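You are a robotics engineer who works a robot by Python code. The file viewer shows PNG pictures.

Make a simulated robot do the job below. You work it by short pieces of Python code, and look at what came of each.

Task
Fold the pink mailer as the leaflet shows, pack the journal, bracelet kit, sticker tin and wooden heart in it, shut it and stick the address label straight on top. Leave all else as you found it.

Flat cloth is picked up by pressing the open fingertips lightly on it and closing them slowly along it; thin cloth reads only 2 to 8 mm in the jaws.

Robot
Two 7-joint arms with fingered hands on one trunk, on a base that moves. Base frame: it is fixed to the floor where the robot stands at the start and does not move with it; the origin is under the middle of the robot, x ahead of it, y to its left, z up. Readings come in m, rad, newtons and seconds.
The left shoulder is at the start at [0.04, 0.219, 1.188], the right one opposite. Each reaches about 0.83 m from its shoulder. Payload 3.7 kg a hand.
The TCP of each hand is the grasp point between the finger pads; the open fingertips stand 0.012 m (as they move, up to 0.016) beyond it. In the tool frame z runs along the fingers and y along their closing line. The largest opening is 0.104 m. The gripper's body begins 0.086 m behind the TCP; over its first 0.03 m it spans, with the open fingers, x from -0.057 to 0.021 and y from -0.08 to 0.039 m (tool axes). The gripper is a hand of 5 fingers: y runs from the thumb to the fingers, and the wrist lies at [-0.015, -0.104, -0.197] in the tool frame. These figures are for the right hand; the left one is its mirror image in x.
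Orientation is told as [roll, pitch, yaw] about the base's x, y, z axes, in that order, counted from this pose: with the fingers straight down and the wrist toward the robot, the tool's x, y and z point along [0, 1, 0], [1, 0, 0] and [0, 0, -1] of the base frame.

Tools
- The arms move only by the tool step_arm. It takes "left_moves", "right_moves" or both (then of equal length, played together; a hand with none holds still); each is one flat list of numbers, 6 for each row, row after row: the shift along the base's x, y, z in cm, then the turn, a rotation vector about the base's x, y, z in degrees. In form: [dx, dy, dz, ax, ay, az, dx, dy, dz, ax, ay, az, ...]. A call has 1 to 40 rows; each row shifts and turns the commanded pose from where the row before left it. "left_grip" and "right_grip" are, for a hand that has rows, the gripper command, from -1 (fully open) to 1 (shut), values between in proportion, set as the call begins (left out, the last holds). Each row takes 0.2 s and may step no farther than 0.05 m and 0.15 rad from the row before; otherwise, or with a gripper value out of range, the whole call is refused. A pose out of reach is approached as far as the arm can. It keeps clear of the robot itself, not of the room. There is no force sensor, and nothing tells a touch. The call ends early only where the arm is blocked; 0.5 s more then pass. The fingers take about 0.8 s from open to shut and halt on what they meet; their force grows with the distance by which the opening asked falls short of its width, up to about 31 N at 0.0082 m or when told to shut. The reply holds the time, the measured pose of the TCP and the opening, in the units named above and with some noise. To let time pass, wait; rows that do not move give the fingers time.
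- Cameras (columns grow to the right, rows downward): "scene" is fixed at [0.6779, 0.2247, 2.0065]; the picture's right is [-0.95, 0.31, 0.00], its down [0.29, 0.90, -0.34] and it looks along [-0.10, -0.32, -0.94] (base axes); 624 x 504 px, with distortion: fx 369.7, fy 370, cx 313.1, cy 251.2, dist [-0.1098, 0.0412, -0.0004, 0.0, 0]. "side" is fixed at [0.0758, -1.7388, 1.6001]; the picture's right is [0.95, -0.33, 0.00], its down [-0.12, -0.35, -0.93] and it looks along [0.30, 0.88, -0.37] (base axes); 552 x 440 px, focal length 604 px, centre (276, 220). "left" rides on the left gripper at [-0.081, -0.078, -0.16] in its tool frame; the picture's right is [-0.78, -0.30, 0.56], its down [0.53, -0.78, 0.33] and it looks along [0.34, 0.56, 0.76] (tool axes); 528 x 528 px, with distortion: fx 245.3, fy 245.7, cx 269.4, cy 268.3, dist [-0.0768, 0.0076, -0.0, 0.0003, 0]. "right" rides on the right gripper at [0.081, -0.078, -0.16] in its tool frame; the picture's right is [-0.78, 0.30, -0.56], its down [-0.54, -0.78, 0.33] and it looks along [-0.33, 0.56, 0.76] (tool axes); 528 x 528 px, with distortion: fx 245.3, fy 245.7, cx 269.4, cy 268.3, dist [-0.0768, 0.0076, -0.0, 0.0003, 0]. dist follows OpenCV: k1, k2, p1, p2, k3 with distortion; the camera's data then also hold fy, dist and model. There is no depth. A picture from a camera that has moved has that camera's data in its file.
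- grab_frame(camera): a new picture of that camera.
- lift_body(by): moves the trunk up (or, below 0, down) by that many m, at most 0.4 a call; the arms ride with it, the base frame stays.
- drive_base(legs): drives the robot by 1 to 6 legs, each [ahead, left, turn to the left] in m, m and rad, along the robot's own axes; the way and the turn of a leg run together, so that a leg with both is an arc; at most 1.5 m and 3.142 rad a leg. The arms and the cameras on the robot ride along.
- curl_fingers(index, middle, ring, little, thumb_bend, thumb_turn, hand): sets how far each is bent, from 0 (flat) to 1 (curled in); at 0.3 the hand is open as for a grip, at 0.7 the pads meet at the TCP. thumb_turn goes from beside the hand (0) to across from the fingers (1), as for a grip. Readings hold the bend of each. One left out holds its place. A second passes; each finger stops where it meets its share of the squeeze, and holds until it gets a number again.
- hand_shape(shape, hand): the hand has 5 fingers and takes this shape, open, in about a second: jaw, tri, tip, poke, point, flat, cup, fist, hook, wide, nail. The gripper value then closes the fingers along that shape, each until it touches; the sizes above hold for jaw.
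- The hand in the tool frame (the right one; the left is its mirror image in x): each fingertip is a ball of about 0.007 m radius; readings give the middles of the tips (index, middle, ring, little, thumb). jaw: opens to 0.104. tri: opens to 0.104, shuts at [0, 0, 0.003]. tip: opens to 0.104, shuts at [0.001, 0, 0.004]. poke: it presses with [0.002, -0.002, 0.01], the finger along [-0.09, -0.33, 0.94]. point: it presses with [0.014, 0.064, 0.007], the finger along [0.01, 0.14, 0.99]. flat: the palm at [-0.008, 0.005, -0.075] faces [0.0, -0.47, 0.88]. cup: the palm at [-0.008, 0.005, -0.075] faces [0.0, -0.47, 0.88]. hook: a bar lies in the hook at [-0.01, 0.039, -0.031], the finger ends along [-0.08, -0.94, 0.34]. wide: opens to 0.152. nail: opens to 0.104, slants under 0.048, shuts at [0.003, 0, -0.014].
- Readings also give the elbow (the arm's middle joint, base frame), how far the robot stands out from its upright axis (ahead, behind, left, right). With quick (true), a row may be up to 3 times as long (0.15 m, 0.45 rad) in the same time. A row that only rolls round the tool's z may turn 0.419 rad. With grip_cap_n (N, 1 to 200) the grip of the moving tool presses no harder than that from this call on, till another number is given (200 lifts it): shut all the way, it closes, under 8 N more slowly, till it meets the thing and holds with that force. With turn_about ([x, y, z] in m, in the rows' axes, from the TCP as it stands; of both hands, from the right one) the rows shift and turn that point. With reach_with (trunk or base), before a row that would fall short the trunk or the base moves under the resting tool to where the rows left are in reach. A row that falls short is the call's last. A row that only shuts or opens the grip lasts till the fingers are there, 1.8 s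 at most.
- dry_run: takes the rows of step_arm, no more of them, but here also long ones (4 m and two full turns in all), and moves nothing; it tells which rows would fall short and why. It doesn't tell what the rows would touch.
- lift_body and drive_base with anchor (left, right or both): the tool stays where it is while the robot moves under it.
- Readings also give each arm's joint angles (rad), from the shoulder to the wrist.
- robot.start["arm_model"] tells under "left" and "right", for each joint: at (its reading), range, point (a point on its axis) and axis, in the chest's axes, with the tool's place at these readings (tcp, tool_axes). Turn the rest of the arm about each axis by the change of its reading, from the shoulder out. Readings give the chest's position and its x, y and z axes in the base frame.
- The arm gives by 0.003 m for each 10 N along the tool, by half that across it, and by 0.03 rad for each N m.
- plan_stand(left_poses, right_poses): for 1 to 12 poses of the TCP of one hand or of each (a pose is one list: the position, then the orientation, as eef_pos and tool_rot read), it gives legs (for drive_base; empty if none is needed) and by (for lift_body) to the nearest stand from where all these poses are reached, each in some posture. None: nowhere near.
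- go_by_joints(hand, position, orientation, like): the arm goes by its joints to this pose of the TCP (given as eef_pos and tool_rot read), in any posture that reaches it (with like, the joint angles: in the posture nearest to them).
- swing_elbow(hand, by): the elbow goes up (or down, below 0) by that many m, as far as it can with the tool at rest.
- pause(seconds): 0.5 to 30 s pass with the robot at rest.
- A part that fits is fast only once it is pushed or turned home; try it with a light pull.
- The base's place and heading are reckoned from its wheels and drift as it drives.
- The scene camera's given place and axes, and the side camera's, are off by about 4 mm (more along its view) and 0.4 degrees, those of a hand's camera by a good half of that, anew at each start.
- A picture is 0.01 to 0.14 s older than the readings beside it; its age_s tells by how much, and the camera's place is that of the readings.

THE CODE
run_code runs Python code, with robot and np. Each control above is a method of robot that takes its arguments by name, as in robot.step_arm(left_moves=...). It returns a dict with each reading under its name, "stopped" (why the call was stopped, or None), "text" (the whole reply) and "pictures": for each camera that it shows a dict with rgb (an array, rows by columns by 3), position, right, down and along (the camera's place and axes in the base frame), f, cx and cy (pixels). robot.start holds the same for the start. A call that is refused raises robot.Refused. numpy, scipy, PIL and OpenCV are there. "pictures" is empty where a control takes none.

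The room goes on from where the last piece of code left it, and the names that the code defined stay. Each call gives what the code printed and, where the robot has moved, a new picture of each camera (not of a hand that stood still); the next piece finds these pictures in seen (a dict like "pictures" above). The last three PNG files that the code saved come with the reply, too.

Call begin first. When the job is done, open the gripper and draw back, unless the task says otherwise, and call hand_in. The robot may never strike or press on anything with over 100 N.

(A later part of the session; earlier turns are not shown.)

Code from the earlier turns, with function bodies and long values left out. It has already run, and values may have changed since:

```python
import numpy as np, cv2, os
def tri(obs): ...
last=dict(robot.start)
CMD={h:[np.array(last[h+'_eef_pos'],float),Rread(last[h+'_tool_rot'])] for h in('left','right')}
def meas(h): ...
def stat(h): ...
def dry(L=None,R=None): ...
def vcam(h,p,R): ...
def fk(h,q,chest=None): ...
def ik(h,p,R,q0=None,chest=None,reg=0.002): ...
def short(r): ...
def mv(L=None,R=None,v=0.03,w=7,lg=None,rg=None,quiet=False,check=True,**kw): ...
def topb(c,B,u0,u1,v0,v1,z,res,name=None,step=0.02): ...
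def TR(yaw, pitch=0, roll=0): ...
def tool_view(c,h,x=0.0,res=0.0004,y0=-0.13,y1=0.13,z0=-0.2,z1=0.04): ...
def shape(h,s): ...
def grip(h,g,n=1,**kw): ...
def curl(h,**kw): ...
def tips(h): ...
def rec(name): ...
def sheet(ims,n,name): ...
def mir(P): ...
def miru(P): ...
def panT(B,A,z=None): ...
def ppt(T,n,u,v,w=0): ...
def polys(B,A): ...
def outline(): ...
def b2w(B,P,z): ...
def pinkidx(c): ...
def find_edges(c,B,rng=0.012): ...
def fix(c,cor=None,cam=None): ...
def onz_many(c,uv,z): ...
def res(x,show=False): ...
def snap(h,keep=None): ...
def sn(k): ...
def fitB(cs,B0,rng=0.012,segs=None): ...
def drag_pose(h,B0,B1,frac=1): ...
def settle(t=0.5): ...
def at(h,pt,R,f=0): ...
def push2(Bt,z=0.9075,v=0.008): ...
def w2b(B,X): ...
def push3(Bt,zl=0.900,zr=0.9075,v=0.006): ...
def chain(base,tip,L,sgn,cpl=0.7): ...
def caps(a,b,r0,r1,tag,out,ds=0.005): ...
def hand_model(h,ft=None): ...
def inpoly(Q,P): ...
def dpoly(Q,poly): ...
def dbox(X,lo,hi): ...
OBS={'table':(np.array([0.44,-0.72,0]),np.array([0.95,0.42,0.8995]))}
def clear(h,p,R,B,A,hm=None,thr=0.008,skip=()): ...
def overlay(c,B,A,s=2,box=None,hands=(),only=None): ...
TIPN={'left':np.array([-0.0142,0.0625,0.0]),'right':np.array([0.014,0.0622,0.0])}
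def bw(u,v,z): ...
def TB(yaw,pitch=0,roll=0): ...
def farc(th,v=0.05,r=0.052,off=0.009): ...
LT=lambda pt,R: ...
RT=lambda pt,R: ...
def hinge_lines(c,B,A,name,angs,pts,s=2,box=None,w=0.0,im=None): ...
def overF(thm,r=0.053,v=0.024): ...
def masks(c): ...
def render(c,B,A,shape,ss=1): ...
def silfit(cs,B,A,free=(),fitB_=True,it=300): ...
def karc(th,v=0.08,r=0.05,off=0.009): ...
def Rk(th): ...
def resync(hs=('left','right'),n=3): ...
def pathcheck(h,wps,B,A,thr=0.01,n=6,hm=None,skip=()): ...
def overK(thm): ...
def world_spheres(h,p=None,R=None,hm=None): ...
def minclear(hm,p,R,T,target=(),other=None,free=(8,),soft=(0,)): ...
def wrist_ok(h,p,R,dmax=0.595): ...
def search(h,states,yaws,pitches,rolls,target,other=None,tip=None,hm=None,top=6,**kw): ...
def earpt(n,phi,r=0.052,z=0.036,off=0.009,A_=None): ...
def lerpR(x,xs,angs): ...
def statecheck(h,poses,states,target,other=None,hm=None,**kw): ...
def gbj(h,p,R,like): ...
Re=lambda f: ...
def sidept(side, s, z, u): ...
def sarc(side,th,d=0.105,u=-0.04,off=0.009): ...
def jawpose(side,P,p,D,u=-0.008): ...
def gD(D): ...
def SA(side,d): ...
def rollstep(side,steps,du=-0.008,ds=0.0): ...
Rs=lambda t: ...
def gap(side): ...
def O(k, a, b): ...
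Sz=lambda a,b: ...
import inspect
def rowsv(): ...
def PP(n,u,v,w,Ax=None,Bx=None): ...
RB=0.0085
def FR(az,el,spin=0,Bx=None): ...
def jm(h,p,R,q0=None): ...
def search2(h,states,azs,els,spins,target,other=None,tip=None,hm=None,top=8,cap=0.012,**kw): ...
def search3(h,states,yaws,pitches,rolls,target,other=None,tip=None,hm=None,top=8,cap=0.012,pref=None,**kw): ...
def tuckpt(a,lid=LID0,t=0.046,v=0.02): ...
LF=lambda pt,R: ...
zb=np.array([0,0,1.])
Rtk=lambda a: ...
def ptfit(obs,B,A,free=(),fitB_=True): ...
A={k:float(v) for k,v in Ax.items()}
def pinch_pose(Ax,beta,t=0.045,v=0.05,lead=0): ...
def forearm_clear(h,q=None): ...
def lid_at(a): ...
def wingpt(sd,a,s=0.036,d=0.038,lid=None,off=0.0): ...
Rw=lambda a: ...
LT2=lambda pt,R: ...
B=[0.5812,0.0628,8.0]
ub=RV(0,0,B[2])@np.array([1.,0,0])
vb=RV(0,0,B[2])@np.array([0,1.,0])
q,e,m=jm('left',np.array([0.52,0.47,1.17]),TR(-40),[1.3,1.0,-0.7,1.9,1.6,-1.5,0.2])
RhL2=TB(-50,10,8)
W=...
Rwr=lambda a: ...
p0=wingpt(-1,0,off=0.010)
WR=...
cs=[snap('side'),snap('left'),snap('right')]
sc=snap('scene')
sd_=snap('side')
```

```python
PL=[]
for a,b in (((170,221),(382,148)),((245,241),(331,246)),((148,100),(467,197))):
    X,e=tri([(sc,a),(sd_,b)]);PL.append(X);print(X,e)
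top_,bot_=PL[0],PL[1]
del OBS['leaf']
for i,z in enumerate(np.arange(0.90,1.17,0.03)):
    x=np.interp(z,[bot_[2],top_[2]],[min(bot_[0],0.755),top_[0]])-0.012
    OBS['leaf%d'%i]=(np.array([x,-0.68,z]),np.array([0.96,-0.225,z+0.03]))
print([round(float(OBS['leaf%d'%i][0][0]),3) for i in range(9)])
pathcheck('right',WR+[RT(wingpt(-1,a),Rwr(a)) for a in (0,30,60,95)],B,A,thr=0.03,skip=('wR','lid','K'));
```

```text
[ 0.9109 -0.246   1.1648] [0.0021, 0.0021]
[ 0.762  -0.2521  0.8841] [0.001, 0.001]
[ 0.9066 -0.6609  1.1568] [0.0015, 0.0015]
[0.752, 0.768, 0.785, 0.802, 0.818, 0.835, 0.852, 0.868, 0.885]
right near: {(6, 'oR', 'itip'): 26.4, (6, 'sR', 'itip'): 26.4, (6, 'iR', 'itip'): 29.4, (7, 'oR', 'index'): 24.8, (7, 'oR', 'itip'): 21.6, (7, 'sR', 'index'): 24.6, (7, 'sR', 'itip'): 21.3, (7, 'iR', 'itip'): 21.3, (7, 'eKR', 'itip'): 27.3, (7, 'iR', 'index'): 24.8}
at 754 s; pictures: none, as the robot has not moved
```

```python
mv(R=WR[:3]); mv(R=WR[3],v=0.01); settle(0.5)
err=tips('right')[0]-p0; print(err,last['right_fingertips'][0])
RT2=lambda pt,R:at('right',np.array(pt)+[0,-0.0015,0.0],R,TIPN['right'])
mv(R=[RT2(wingpt(-1,a,s=0.035,d=0.038),Rwr(a)) for a in (0,8,16,24,32,40)],v=0.004)
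print(tips('right')[0]-wingpt(-1,40,0.035),last['right_fingertips'][0]); stat('left')
cs=[snap('side'),snap('left'),snap('right')]
Ax={**A,'wR':22,'lid':18}
sheet([overlay(cs[1],B,Ax,s=3,box=(60,0,360,300)),overlay(cs[2],B,Ax,s=3,box=(70,30,370,330))],2,'o.png')
```

```text
right pos [ 0.7214 -0.1475  1.0071] rpy [ -0.2 -15.  105.1] err mm [0.8 0.3 0.1] deg [ 0.1 -0.2  0. ] w 0.0957 elb [0.4884, -0.3623, 1.1409]
right pos [ 0.7134 -0.12    0.9918] rpy [ -0.2 -14.9 105.1] err mm [-0.  -1.5 -0.2] deg [-0.1 -0.2  0. ] w 0.0957 elb [0.4928, -0.3602, 1.1262]
[-0.0004 -0.0015  0.    ] [0.0142, 0.0622, -0.0001]
right pos [ 0.6714 -0.1266  0.9838] rpy [  0.1 -17.8  96.5] err mm [ 1.9 -2.3  0.9] deg [ 0.1  0.1 -0.5] w 0.0957 elb [0.4442, -0.4188, 1.1153]
[ 0.0028 -0.0046  0.0005] [0.0138, 0.0611, 0.0003]
left pos [0.5335 0.1439 0.9412] rpy [  7.8   8.4 -42.1] err mm [ 2.9 -1.6  4.4] deg [-1.2 -1.1 -0.1] w 0.096 elb [0.3576, 0.4474, 1.0721]
at 763 s; pictures: scene, right, side, o.png
```

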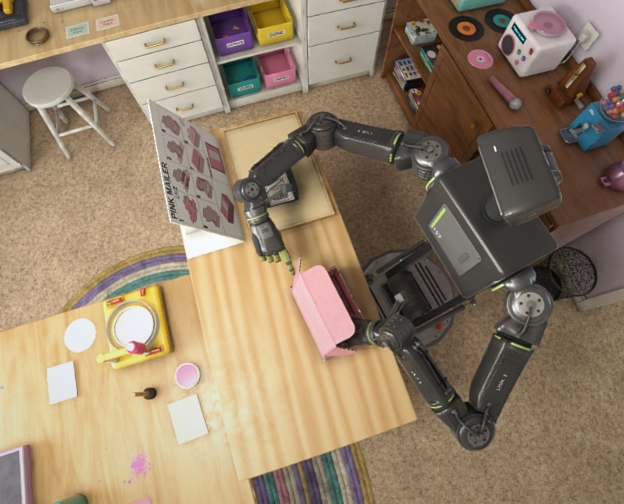

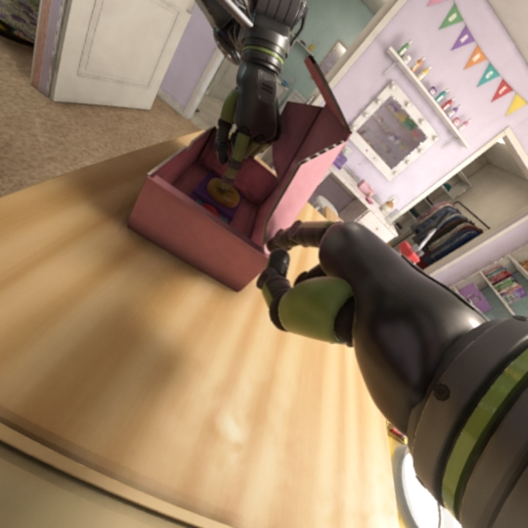

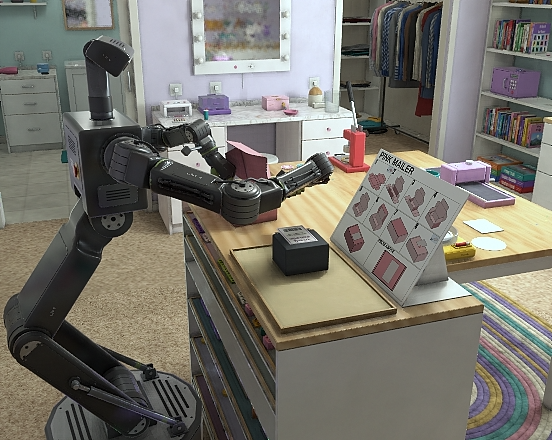

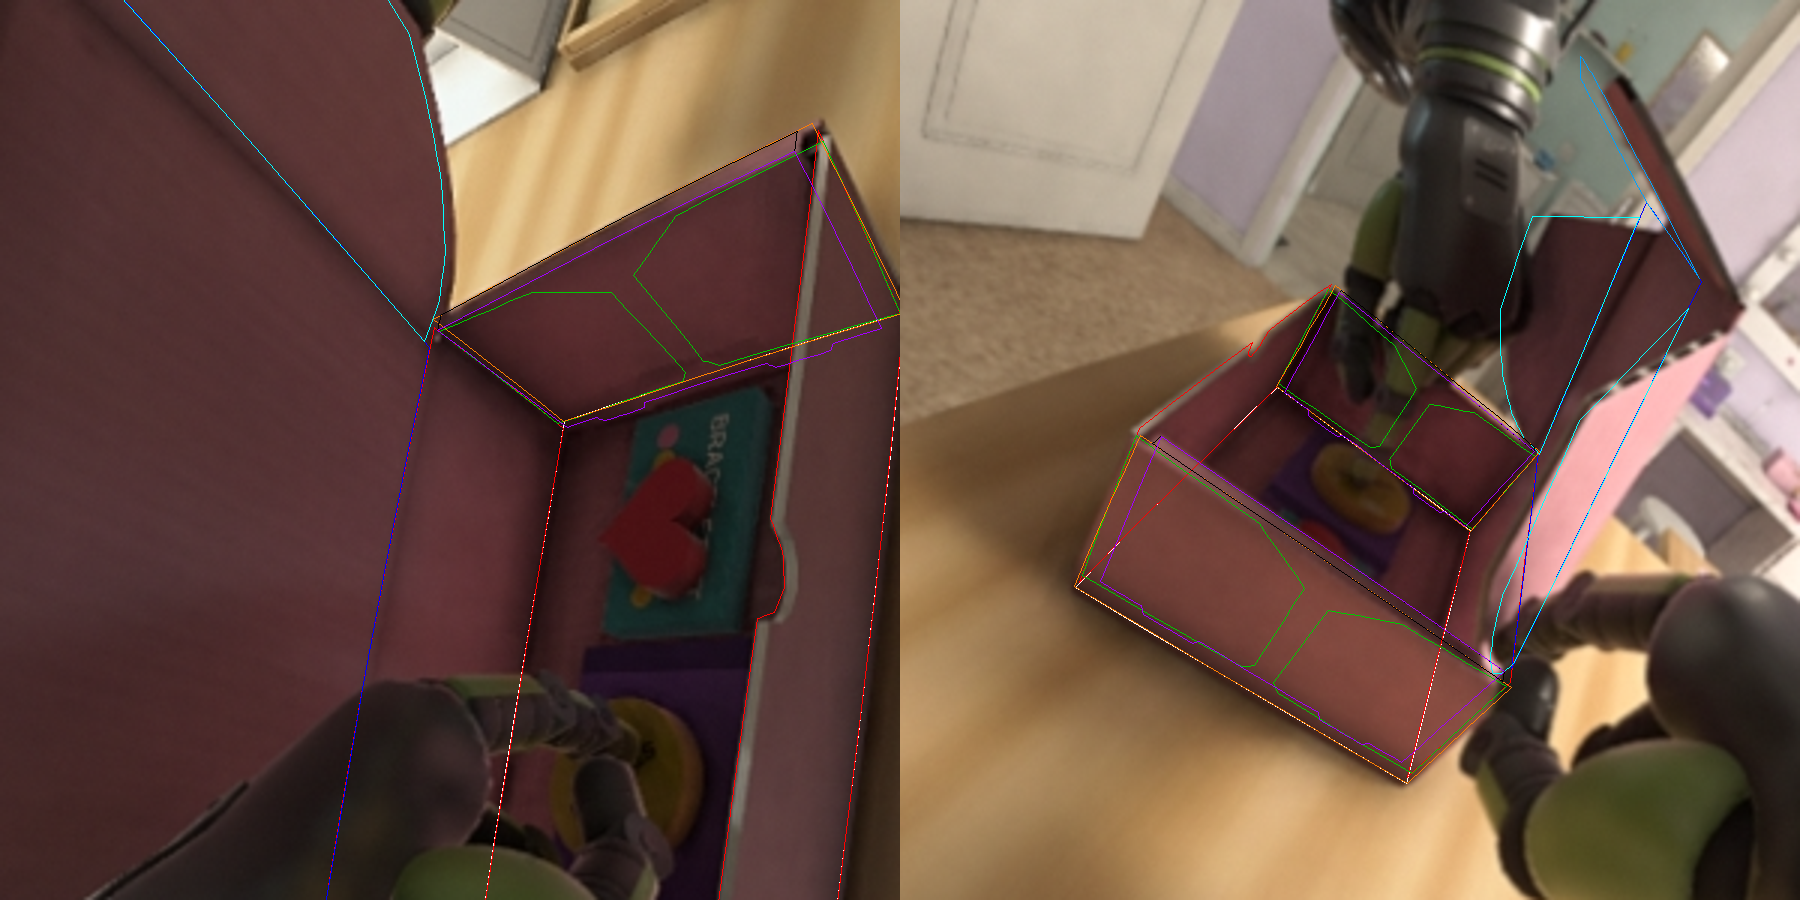

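```python
RT2=lambda pt,R:at('right',np.array(pt)+[0,0.0015,0.0],R,TIPN['right'])
mv(R=[RT2(wingpt(-1,a,s=s,d=d,lid=9),Rwr(a)) for a,s,d in ((44,0.040,0.039),(50,0.042,0.040),(58,0.044,0.042),(66,0.046,0.043),(74,0.048,0.043),(84,0.049,0.043),(95,0.05,0.043))],v=0.004)
print(tips('right')[0]-wingpt(-1,95,0.05,0.043,lid=9),last['right_fingertips'][0]); stat('left')
cs=[snap('side'),snap('left'),snap('right')]
Ax={**A,'wR':94,'lid':9}
sheet([overlay(cs[1],B,Ax,s=3,box=(20,0,320,300)),overlay(cs[2],B,Ax,s=3,box=(70,30,370,330))],2,'o.png')
```

```text
right pos [ 0.6292 -0.0988  0.9917] rpy [  0.  -20.1  90. ] err mm [-1.3 -1.8  0.6] deg [0.1 0.  0. ] w 0.0957 elb [0.4164, -0.4463, 1.1154]
[ 0.0007 -0.0023  0.0006] [0.012, 0.0604, -0.0006]
left pos [0.533  0.1444 0.9411] rpy [  7.8   8.4 -42.1] err mm [ 2.4 -1.1  4.3] deg [-1.2 -1.1 -0. ] w 0.0 elb [0.3584, 0.4449, 1.0711]
at 766 s; pictures: scene, right, left, side, o.png
```

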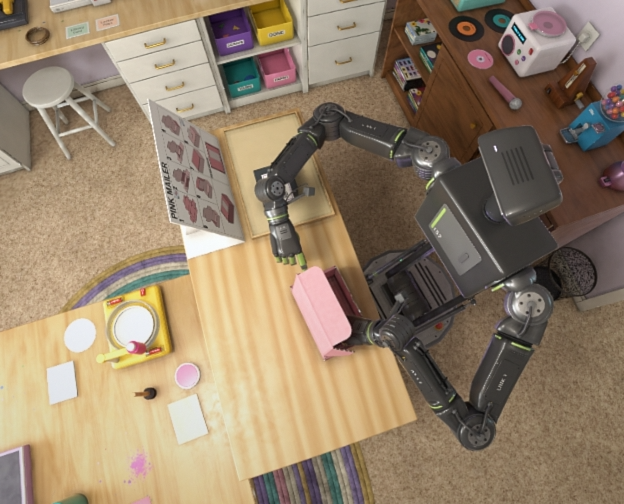

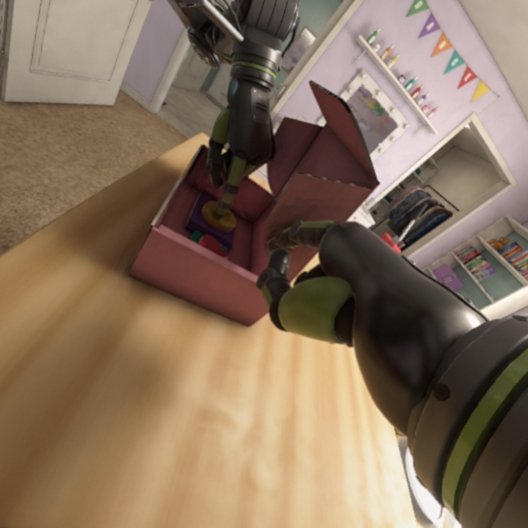

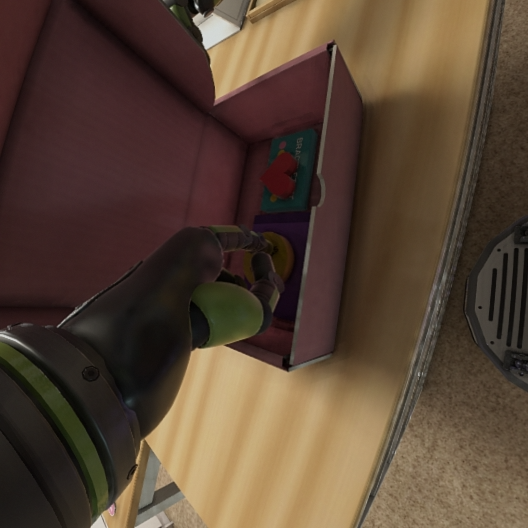

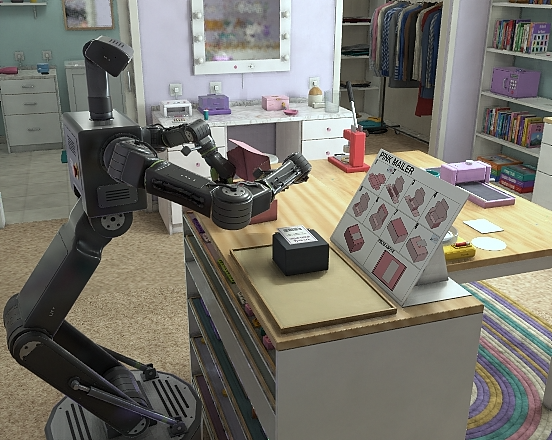

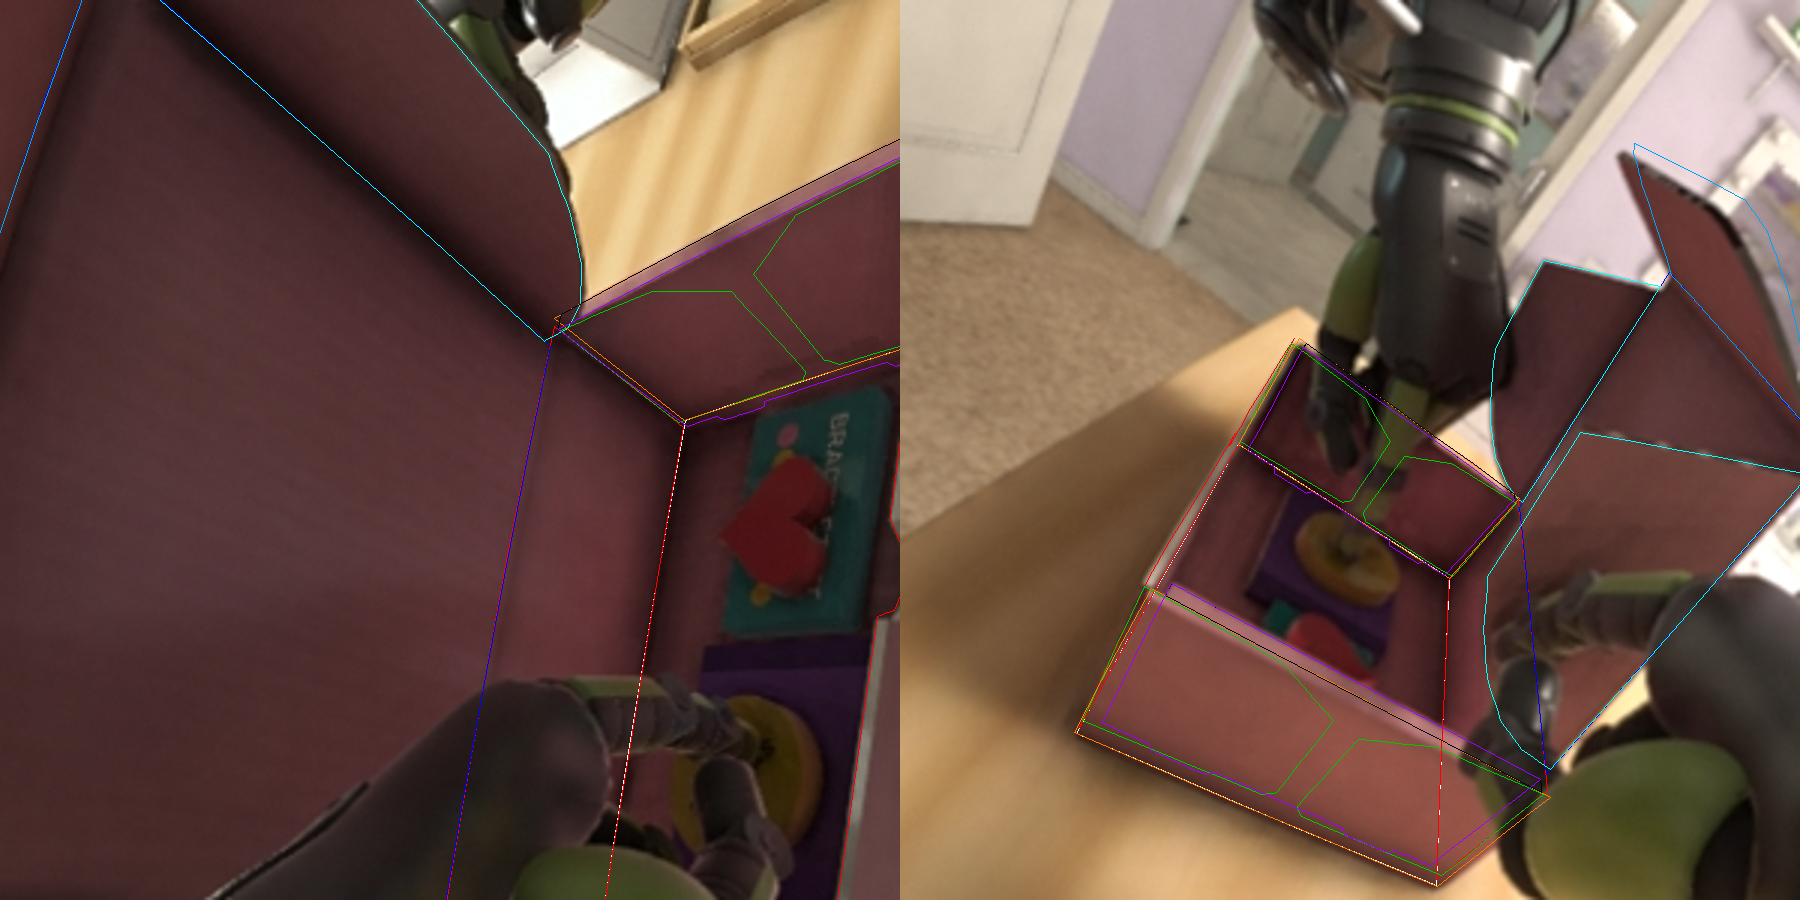

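```python
mv(R=[RT2(wingpt(-1,a,s=0.05,d=0.043,lid=9,off=o),Rwr(90)) for a,o in ((80,0),(65,0.002),(58,0.015))],v=0.008)
A.update(wR=60.0,wL=59.0,tuck=61.0,lid=9.0)
W=[LT(bw(-0.010,0.033,0.04),RhL2),LT(bw(-0.035,0.036,0.075),RhL2),LT(bw(-0.05,0.05,0.115),RhL2),LT(bw(-0.06,0.17,0.15),TB(-55,0,0)),LT(bw(-0.02,0.19,0.16),TB(-70,-15,0))]
pathcheck('left',W,B,A,thr=0.012)
mv(L=W[0],v=0.01); mv(L=W[1:])
def wpt2(sd,lid,a,s=0.098,d=0.032,off=0.0):
    n='wL' if sd>0 else 'wR'
    return PP(n,0.14+s,sd*(0.102+d),-RB-off,{n:a,'lid':lid})
for h,sd in (('left',1),('right',-1)):
    st=[(wpt2(sd,l,a),{**A,'lid':l,'wL':a,'wR':a}) for l,a in ((9,60),(9,97),(35,97),(62,92))]
    search3(h,st,[-sd*y for y in range(55,106,10)],range(-40,-9,10),(-10,0,10),('wL','wR'),top=6,cap=0.006,pref=(-sd*80,-25,0))
```

```text
right pos [ 0.6547 -0.1337  0.9947] rpy [  0.2 -19.8  90.6] err mm [-0.8 -1.9  0.3] deg [-0.   0.2  0. ] w 0.0 elb [0.4167, -0.444, 1.1141]
left near: {(0, 'sL', 'ring'): 10.7, (0, 'iL', 'ring'): 10.7}
left pos [0.5306 0.1462 0.9553] rpy [  8.    9.8 -41.9] err mm [-0.   0.7  0. ] deg [-0.1 -0.2  0.1] w 0.0961 elb [0.3663, 0.4411, 1.0797]
left pos [0.5197 0.3088 1.0463] rpy [  0.  -15.2 -62.2] err mm [ 0.6  0.7 -0. ] deg [-0.2 -0.1 -0.2] w 0.0961 elb [0.1947, 0.535, 1.1162]
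[8.6, -75, -30, 0, 'sL:itip'] q [ 0.83  0.99 -0.63  1.73  2.08 -1.08 -0.89] e0.000 m0.78 wrist [0.53 0.43 1.15]
[8.7, -75, -20, 0, 'sL:itip'] q [ 0.99  0.98 -0.71  1.74  1.95 -1.2  -0.73] e0.000 m0.77 wrist [0.54 0.41 1.19]
[8.6, -85, -30, 0, 'sL:itip'] q [ 0.92  0.87 -0.65  1.54  2.14 -1.3  -1.04] e0.000 m0.71 wrist [0.57 0.43 1.15]
[8.7, -85, -20, 0, 'sL:itip'] q [ 1.06  0.87 -0.73  1.56  2.02 -1.38 -0.91] e0.000 m0.63 wrist [0.57 0.42 1.19]
[8.6, -65, -30, 0, 'sL:itip'] q [ 0.76  1.11 -0.63  1.92  1.97 -0.85 -0.7 ] e0.000 m0.59 wrist [0.49 0.41 1.15]
[8.7, -65, -20, 0, 'sL:itip'] q [ 0.93  1.07 -0.7   1.91  1.83 -1.04 -0.5 ] e0.000 m0.60 wrist [0.5  0.4  1.19]
[9.4, 75, -30, 0, 'sR:itip'] q [ 1.11  1.14 -1.05  1.72  2.36 -0.93 -1.07] e0.000 m0.51 wrist [ 0.63 -0.3   1.15]
[9.2, 75, -20, 0, 'sR:itip'] q [ 1.26  1.11 -1.11  1.73  2.17 -1.04 -0.86] e0.000 m0.69 wrist [ 0.63 -0.28  1.19]
[9.4, 85, -30, 0, 'sR:itip'] q [ 1.15  1.02 -1.04  1.52  2.4  -1.17 -1.2 ] e0.000 m0.47 wrist [ 0.67 -0.3   1.15]
[9.2, 85, -20, 0, 'sR:itip'] q [ 1.28  1.   -1.1   1.55  2.25 -1.23 -1.04] e0.000 m0.62 wrist [ 0.67 -0.28  1.19]
[9.4, 65, -30, 0, 'sR:itip'] q [ 1.11  1.26 -1.11  1.91  2.25 -0.69 -0.89] e0.000 m0.61 wrist [ 0.59 -0.3   1.15]
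[9.2, 65, -20, 0, 'sR:itip'] q [ 1.25  1.21 -1.13  1.9   2.03 -0.87 -0.62] e0.000 m0.61 wrist [ 0.59 -0.28  1.19]
at 773 s; pictures: scene, right, left, side
```

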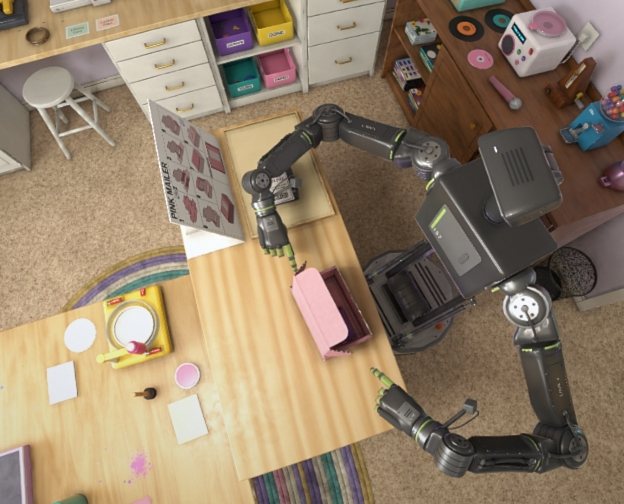

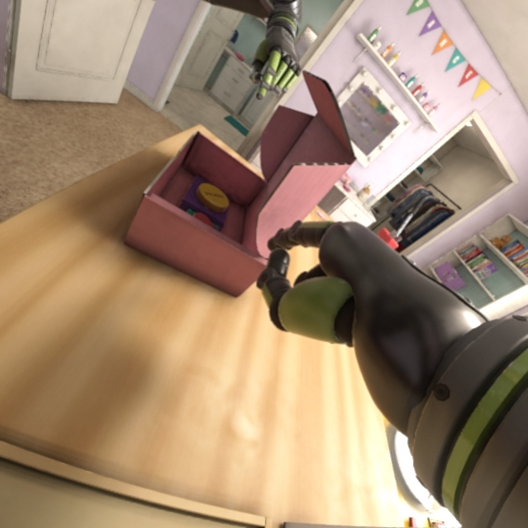

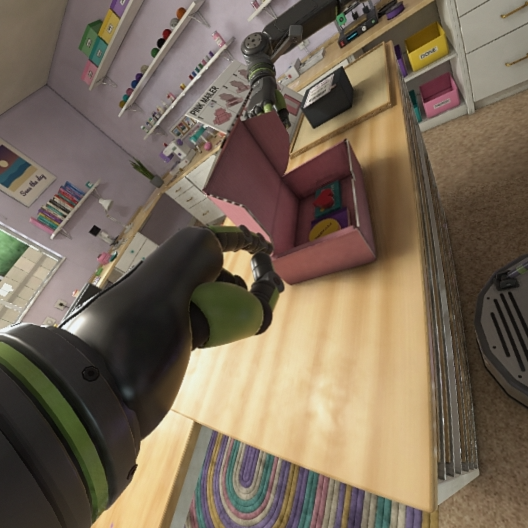

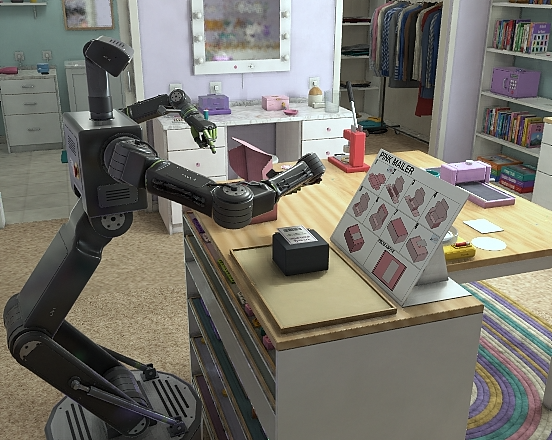

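```python
RwL,RwR=TB(-78,-25,0),TB(78,-25,0)
def both(lid,a,off=0.0,s=0.098,d=0.032,dv=0.0):
    return (at('left',wpt2(1,lid,a,s,d,off)+dv*vb,RwL,TIPN['left']),at('right',wpt2(-1,lid,a,s,d,off)+dv*vb,RwR,TIPN['right']))
def mvb(W,**kw): return mv(L=[w[0] for w in W],R=[w[1] for w in W],**kw)
W=[both(9,60,0.03),both(9,60,0.008)]
pathcheck('left',[w[0] for w in W],B,A);pathcheck('right',[w[1] for w in W],B,A)
mvb(W,v=0.02); settle(0.5)
print(w2b(B,tips('left')[0]),w2b(B,wpt2(1,9,60,off=0.008)));print(w2b(B,tips('right')[0]),w2b(B,wpt2(-1,9,60,off=0.008)))
mvb([both(9,a) for a in (62,70,78,86,93,100)],v=0.004)
print(w2b(B,tips('left')[0]),w2b(B,wpt2(1,9,100)));print(w2b(B,tips('right')[0]),w2b(B,wpt2(-1,9,100)))
cs=[snap('scene'),snap('left'),snap('right')]
Ax={**A,'wR':95,'wL':95,'lid':9}
sheet([overlay(cs[1],B,Ax,s=3,box=(160,120,460,420)),overlay(cs[2],B,Ax,s=3,box=(90,120,390,420))],2,'o.png')
```

```text
left near: {(1, 'wL', 'itip'): 8.1}
right near: {(1, 'wR', 'itip'): 7.4}
left pos [0.5947 0.257  1.0363] rpy [ -0.3 -24.9 -70. ] err mm [ 1.4 -0.  -0.8] deg [ 0.   0.3 -0.1] w 0.0961 elb [0.2781, 0.4978, 1.0702]
right pos [ 0.6473 -0.121   1.0364] rpy [  0.1 -25.1  85.8] err mm [ 1.1 -0.7 -0.9] deg [ 0.1  0.  -0.2] w 0.0 elb [0.4034, -0.4595, 1.1259]
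[[0.0379 0.1326 0.1607]] [[0.0369 0.1323 0.161 ]]
[[ 0.0377 -0.1317  0.1614]] [[ 0.0369 -0.1323  0.161 ]]
left pos [0.5851 0.2281 1.0361] rpy [ -0.2 -25.  -70.1] err mm [1.2 0.1 1.1] deg [-0.   0.2 -0.1] w 0.0961 elb [0.277, 0.4987, 1.0681]
right pos [ 0.6304 -0.0962  1.0352] rpy [  0.  -25.4  85.7] err mm [ 1.2 -1.3  0.1] deg [ 0.4 -0.  -0.3] w 0.0958 elb [0.4051, -0.4587, 1.124]
[[0.0246 0.1053 0.1601]] [[0.0236 0.1048 0.1589]]
[[ 0.0246 -0.1074  0.159 ]] [[ 0.0236 -0.1048  0.1589]]
at 778 s; pictures: scene, right, left, side, o.png
```

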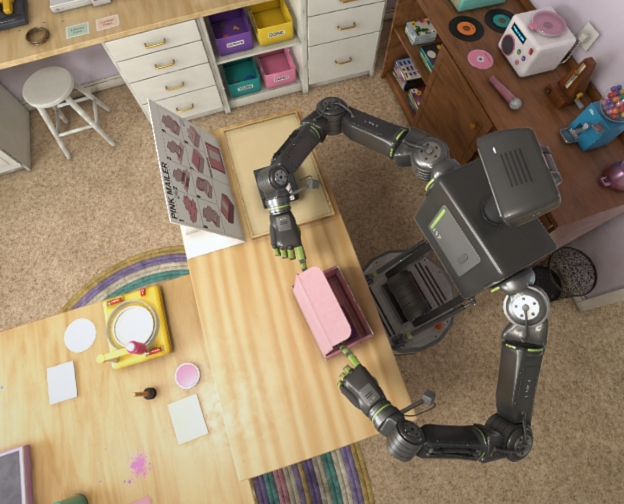

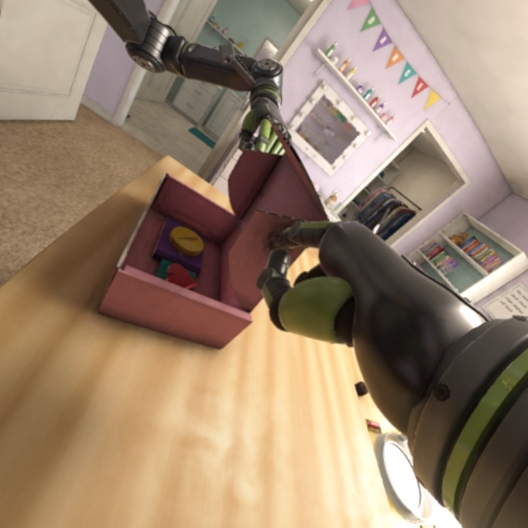

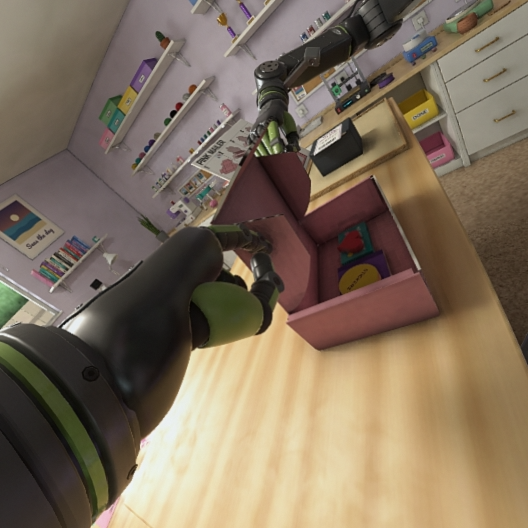

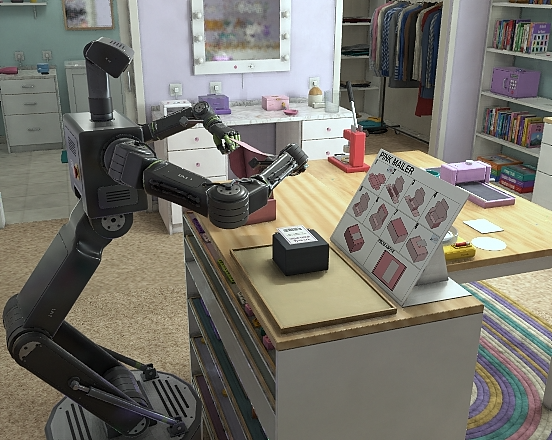

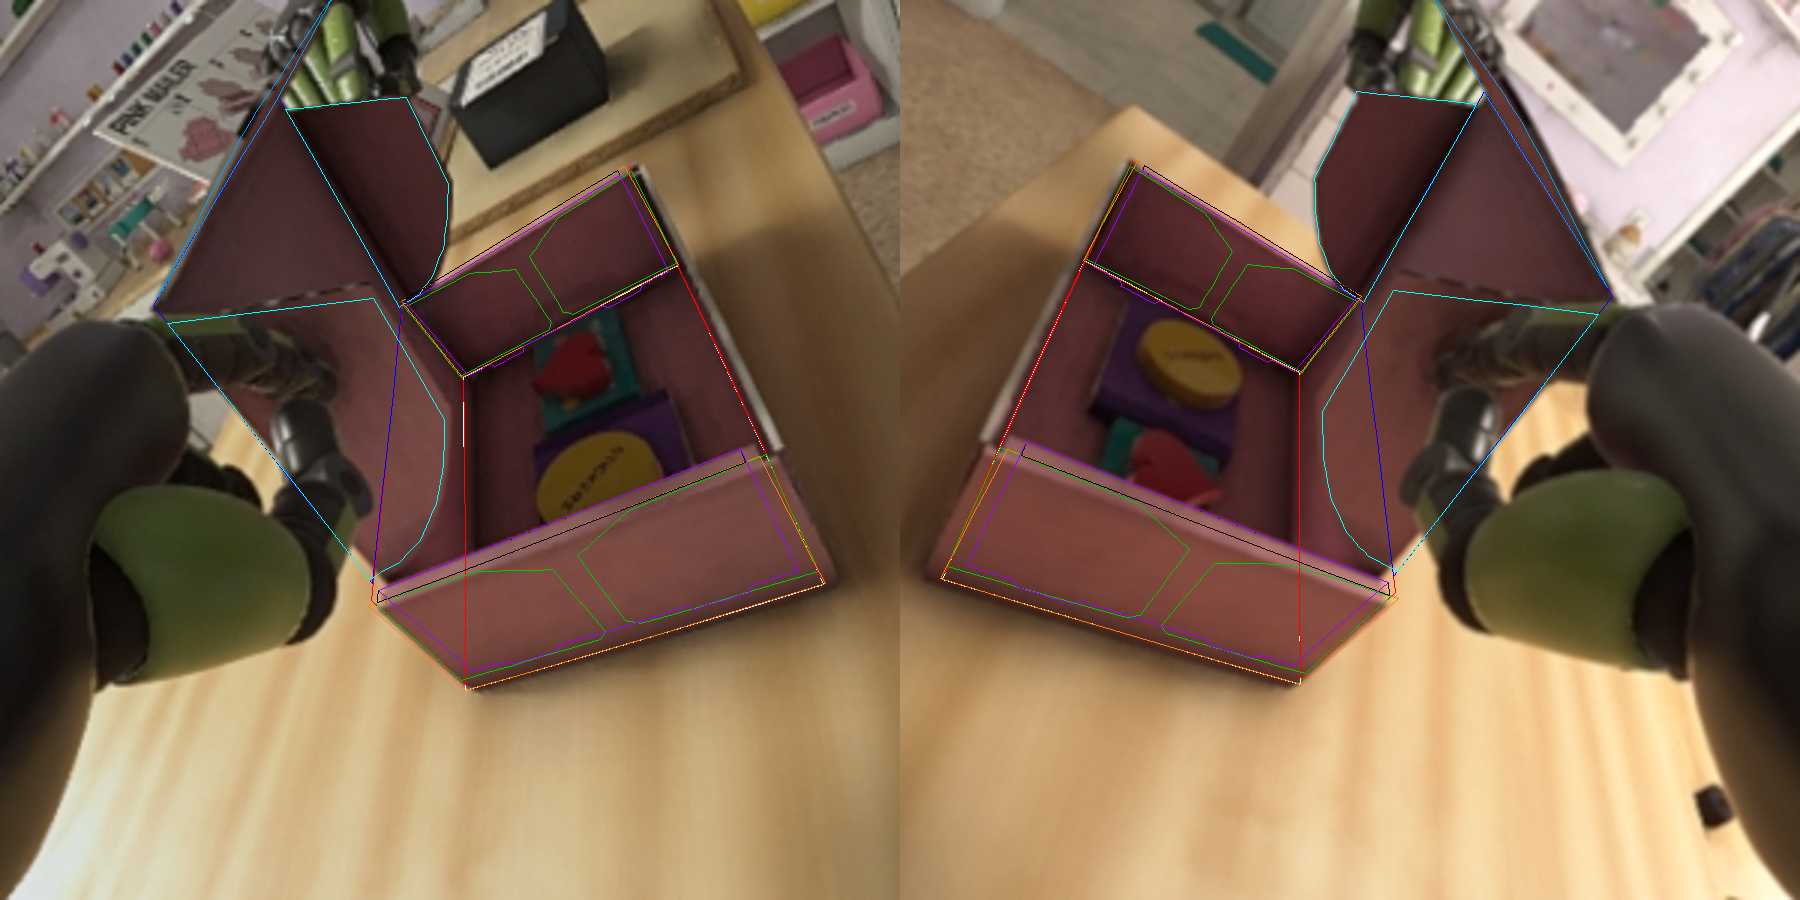

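```python
W=[both(l,99,s=0.098-0.00008*(l-9)) for l in (12,15,18,21,24,27,30)]
mvb(W,v=0.005)
print(w2b(B,tips('left')[0]),w2b(B,tips('right')[0]))
cs=[snap('scene'),snap('left'),snap('right')]
Ax={**A,'wR':100,'wL':100,'lid':28};Bx=[B[0]-0.003,B[1]-0.0004,B[2]]
sheet([overlay(cs[1],Bx,Ax,s=3,box=(140,120,440,420)),overlay(cs[2],Bx,Ax,s=3,box=(110,120,410,420))],2,'o.png')
```

```text
left pos [0.5556 0.2255 1.0096] rpy [ -0.3 -25.  -70.1] err mm [ 0.2  1.  -0.7] deg [-0.1  0.3 -0.2] w 0.0961 elb [0.2497, 0.5082, 1.0659]
right pos [ 0.6004 -0.0997  1.0102] rpy [  0.  -25.2  85.8] err mm [-0.4 -0.2 -0.3] deg [ 0.2 -0.  -0.2] w 0.0958 elb [0.3807, -0.4739, 1.1193]
[[-0.0033  0.1063  0.1334]] [[-0.0042 -0.1049  0.134 ]]
at 782 s; pictures: scene, right, left, side, o.png
```

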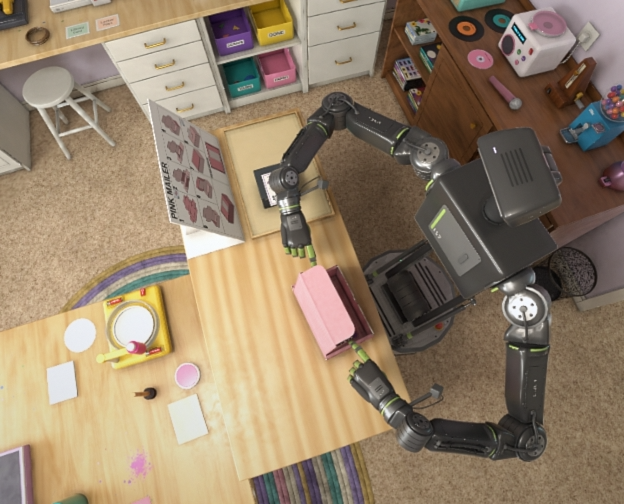

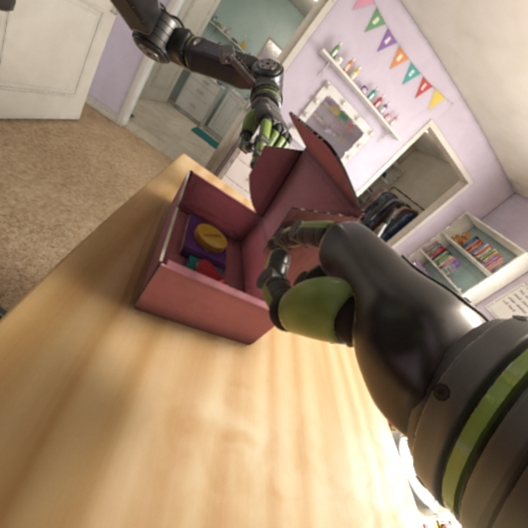

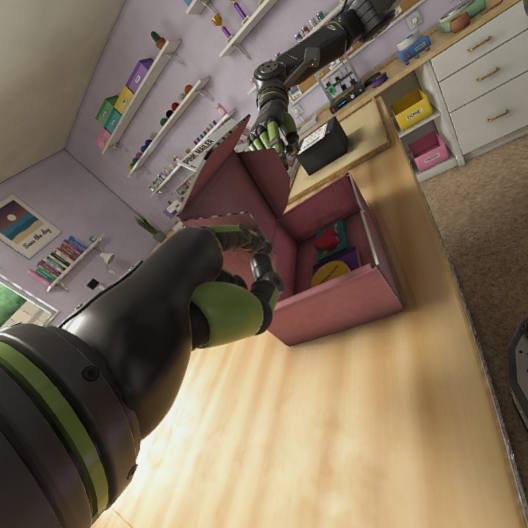

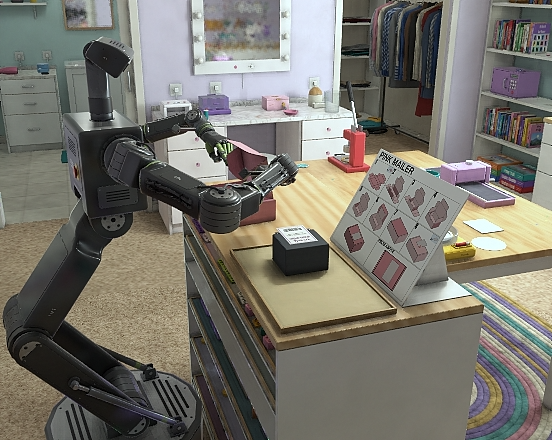

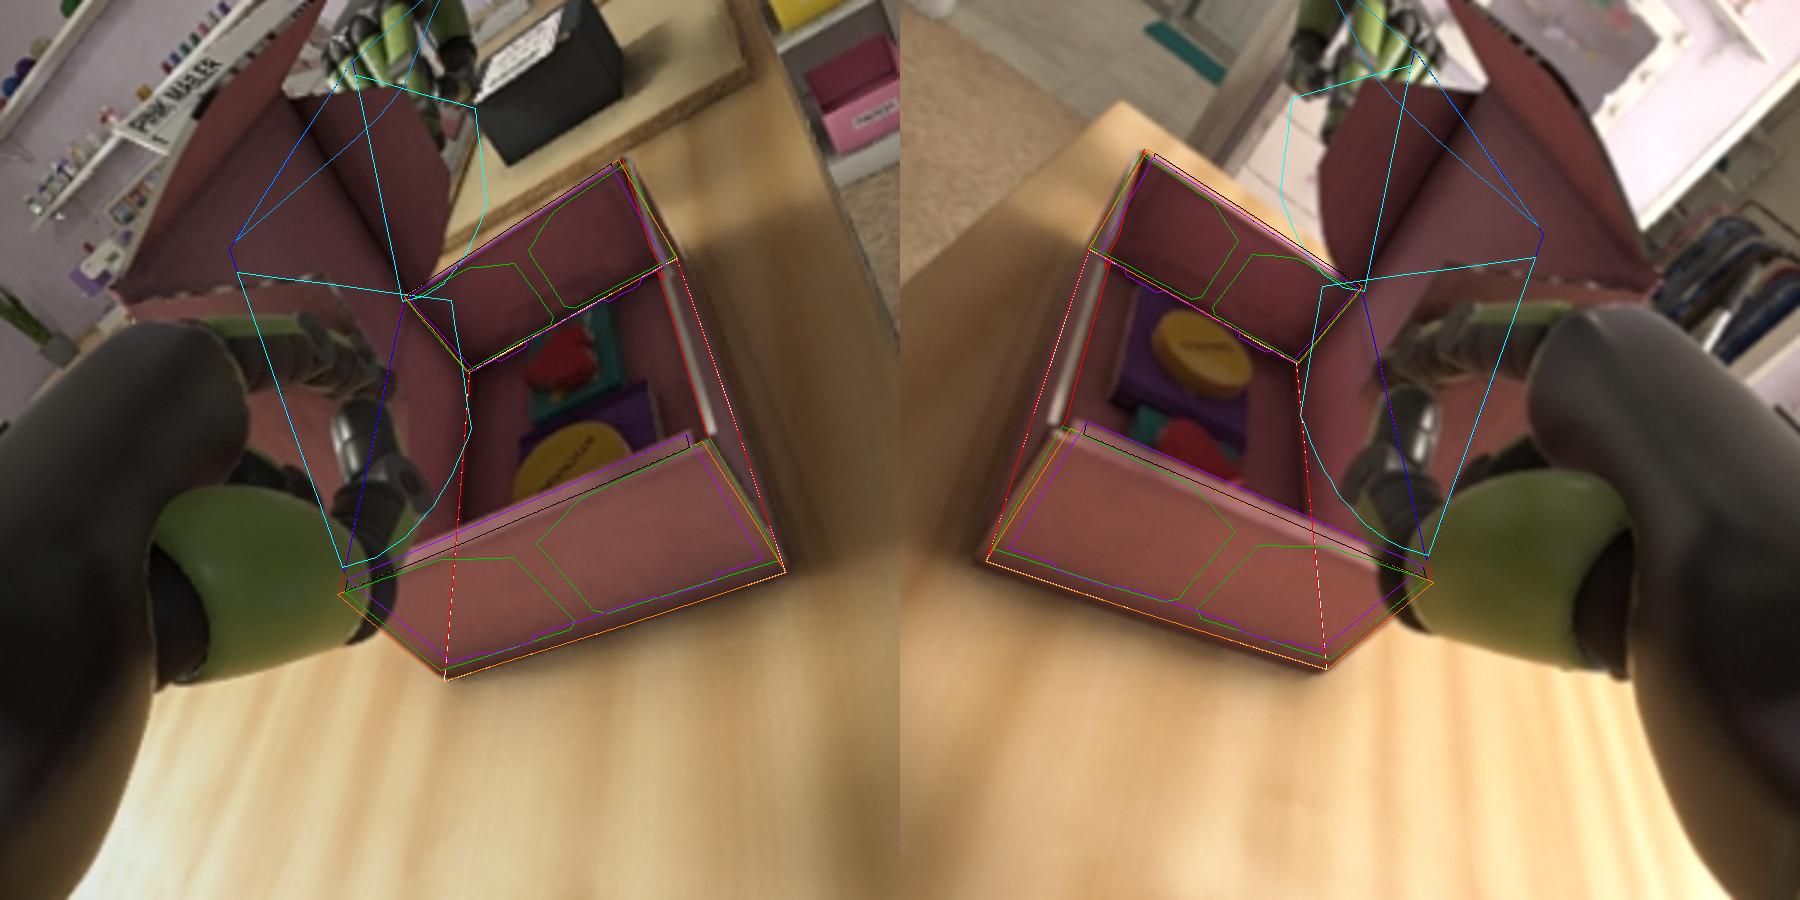

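```python
mvb([both(l,99) for l in (26,21,17,14)],v=0.006,quiet=True)
mvb([both(12,a,off=o) for a,o in ((90,0),(78,0),(66,0.002),(62,0.015),(62,0.05))],v=0.008)
curl('left',middle=0.0); curl('right',middle=0.0); settle(1.0)
print(last['left_fingertips'],last['right_fingertips'])
cs=[snap('scene'),snap('left'),snap('right')]
B=[0.578,0.0624,8.0];A.update(wR=66.0,wL=66.0,lid=11.0)
sheet([overlay(cs[1],B,A,s=3,box=(160,90,460,390)),overlay(cs[2],B,A,s=3,box=(90,90,390,390))],2,'o.png')
```

```text
left pos [0.6016 0.2951 1.0397] rpy [ -0.2 -25.  -70.1] err mm [0.  0.2 0.6] deg [-0.1  0.2 -0.2] w 0.0961 elb [0.2771, 0.5039, 1.0745]
right pos [ 0.6655 -0.1559  1.0374] rpy [  0.1 -25.2  85.8] err mm [ 0.9 -1.5 -1.8] deg [ 0.2  0.  -0.1] w 0.0958 elb [0.4003, -0.456, 1.1296]
[[-0.0141, 0.0622, 0.0002], [0.0107, 0.0875, -0.0084], [0.0236, -0.0097, -0.0633], [0.037, -0.01, -0.0663], [-0.0174, 0.0309, -0.0264]] [[0.0136, 0.0623, 0.0005], [-0.0101, -0.0066, -0.0414], [-0.0253, -0.0095, -0.0635], [-0.0378, -0.0109, -0.0657], [0.0174, 0.0302, -0.0268]]
at 790 s; pictures: scene, right, left, side, o.png
```

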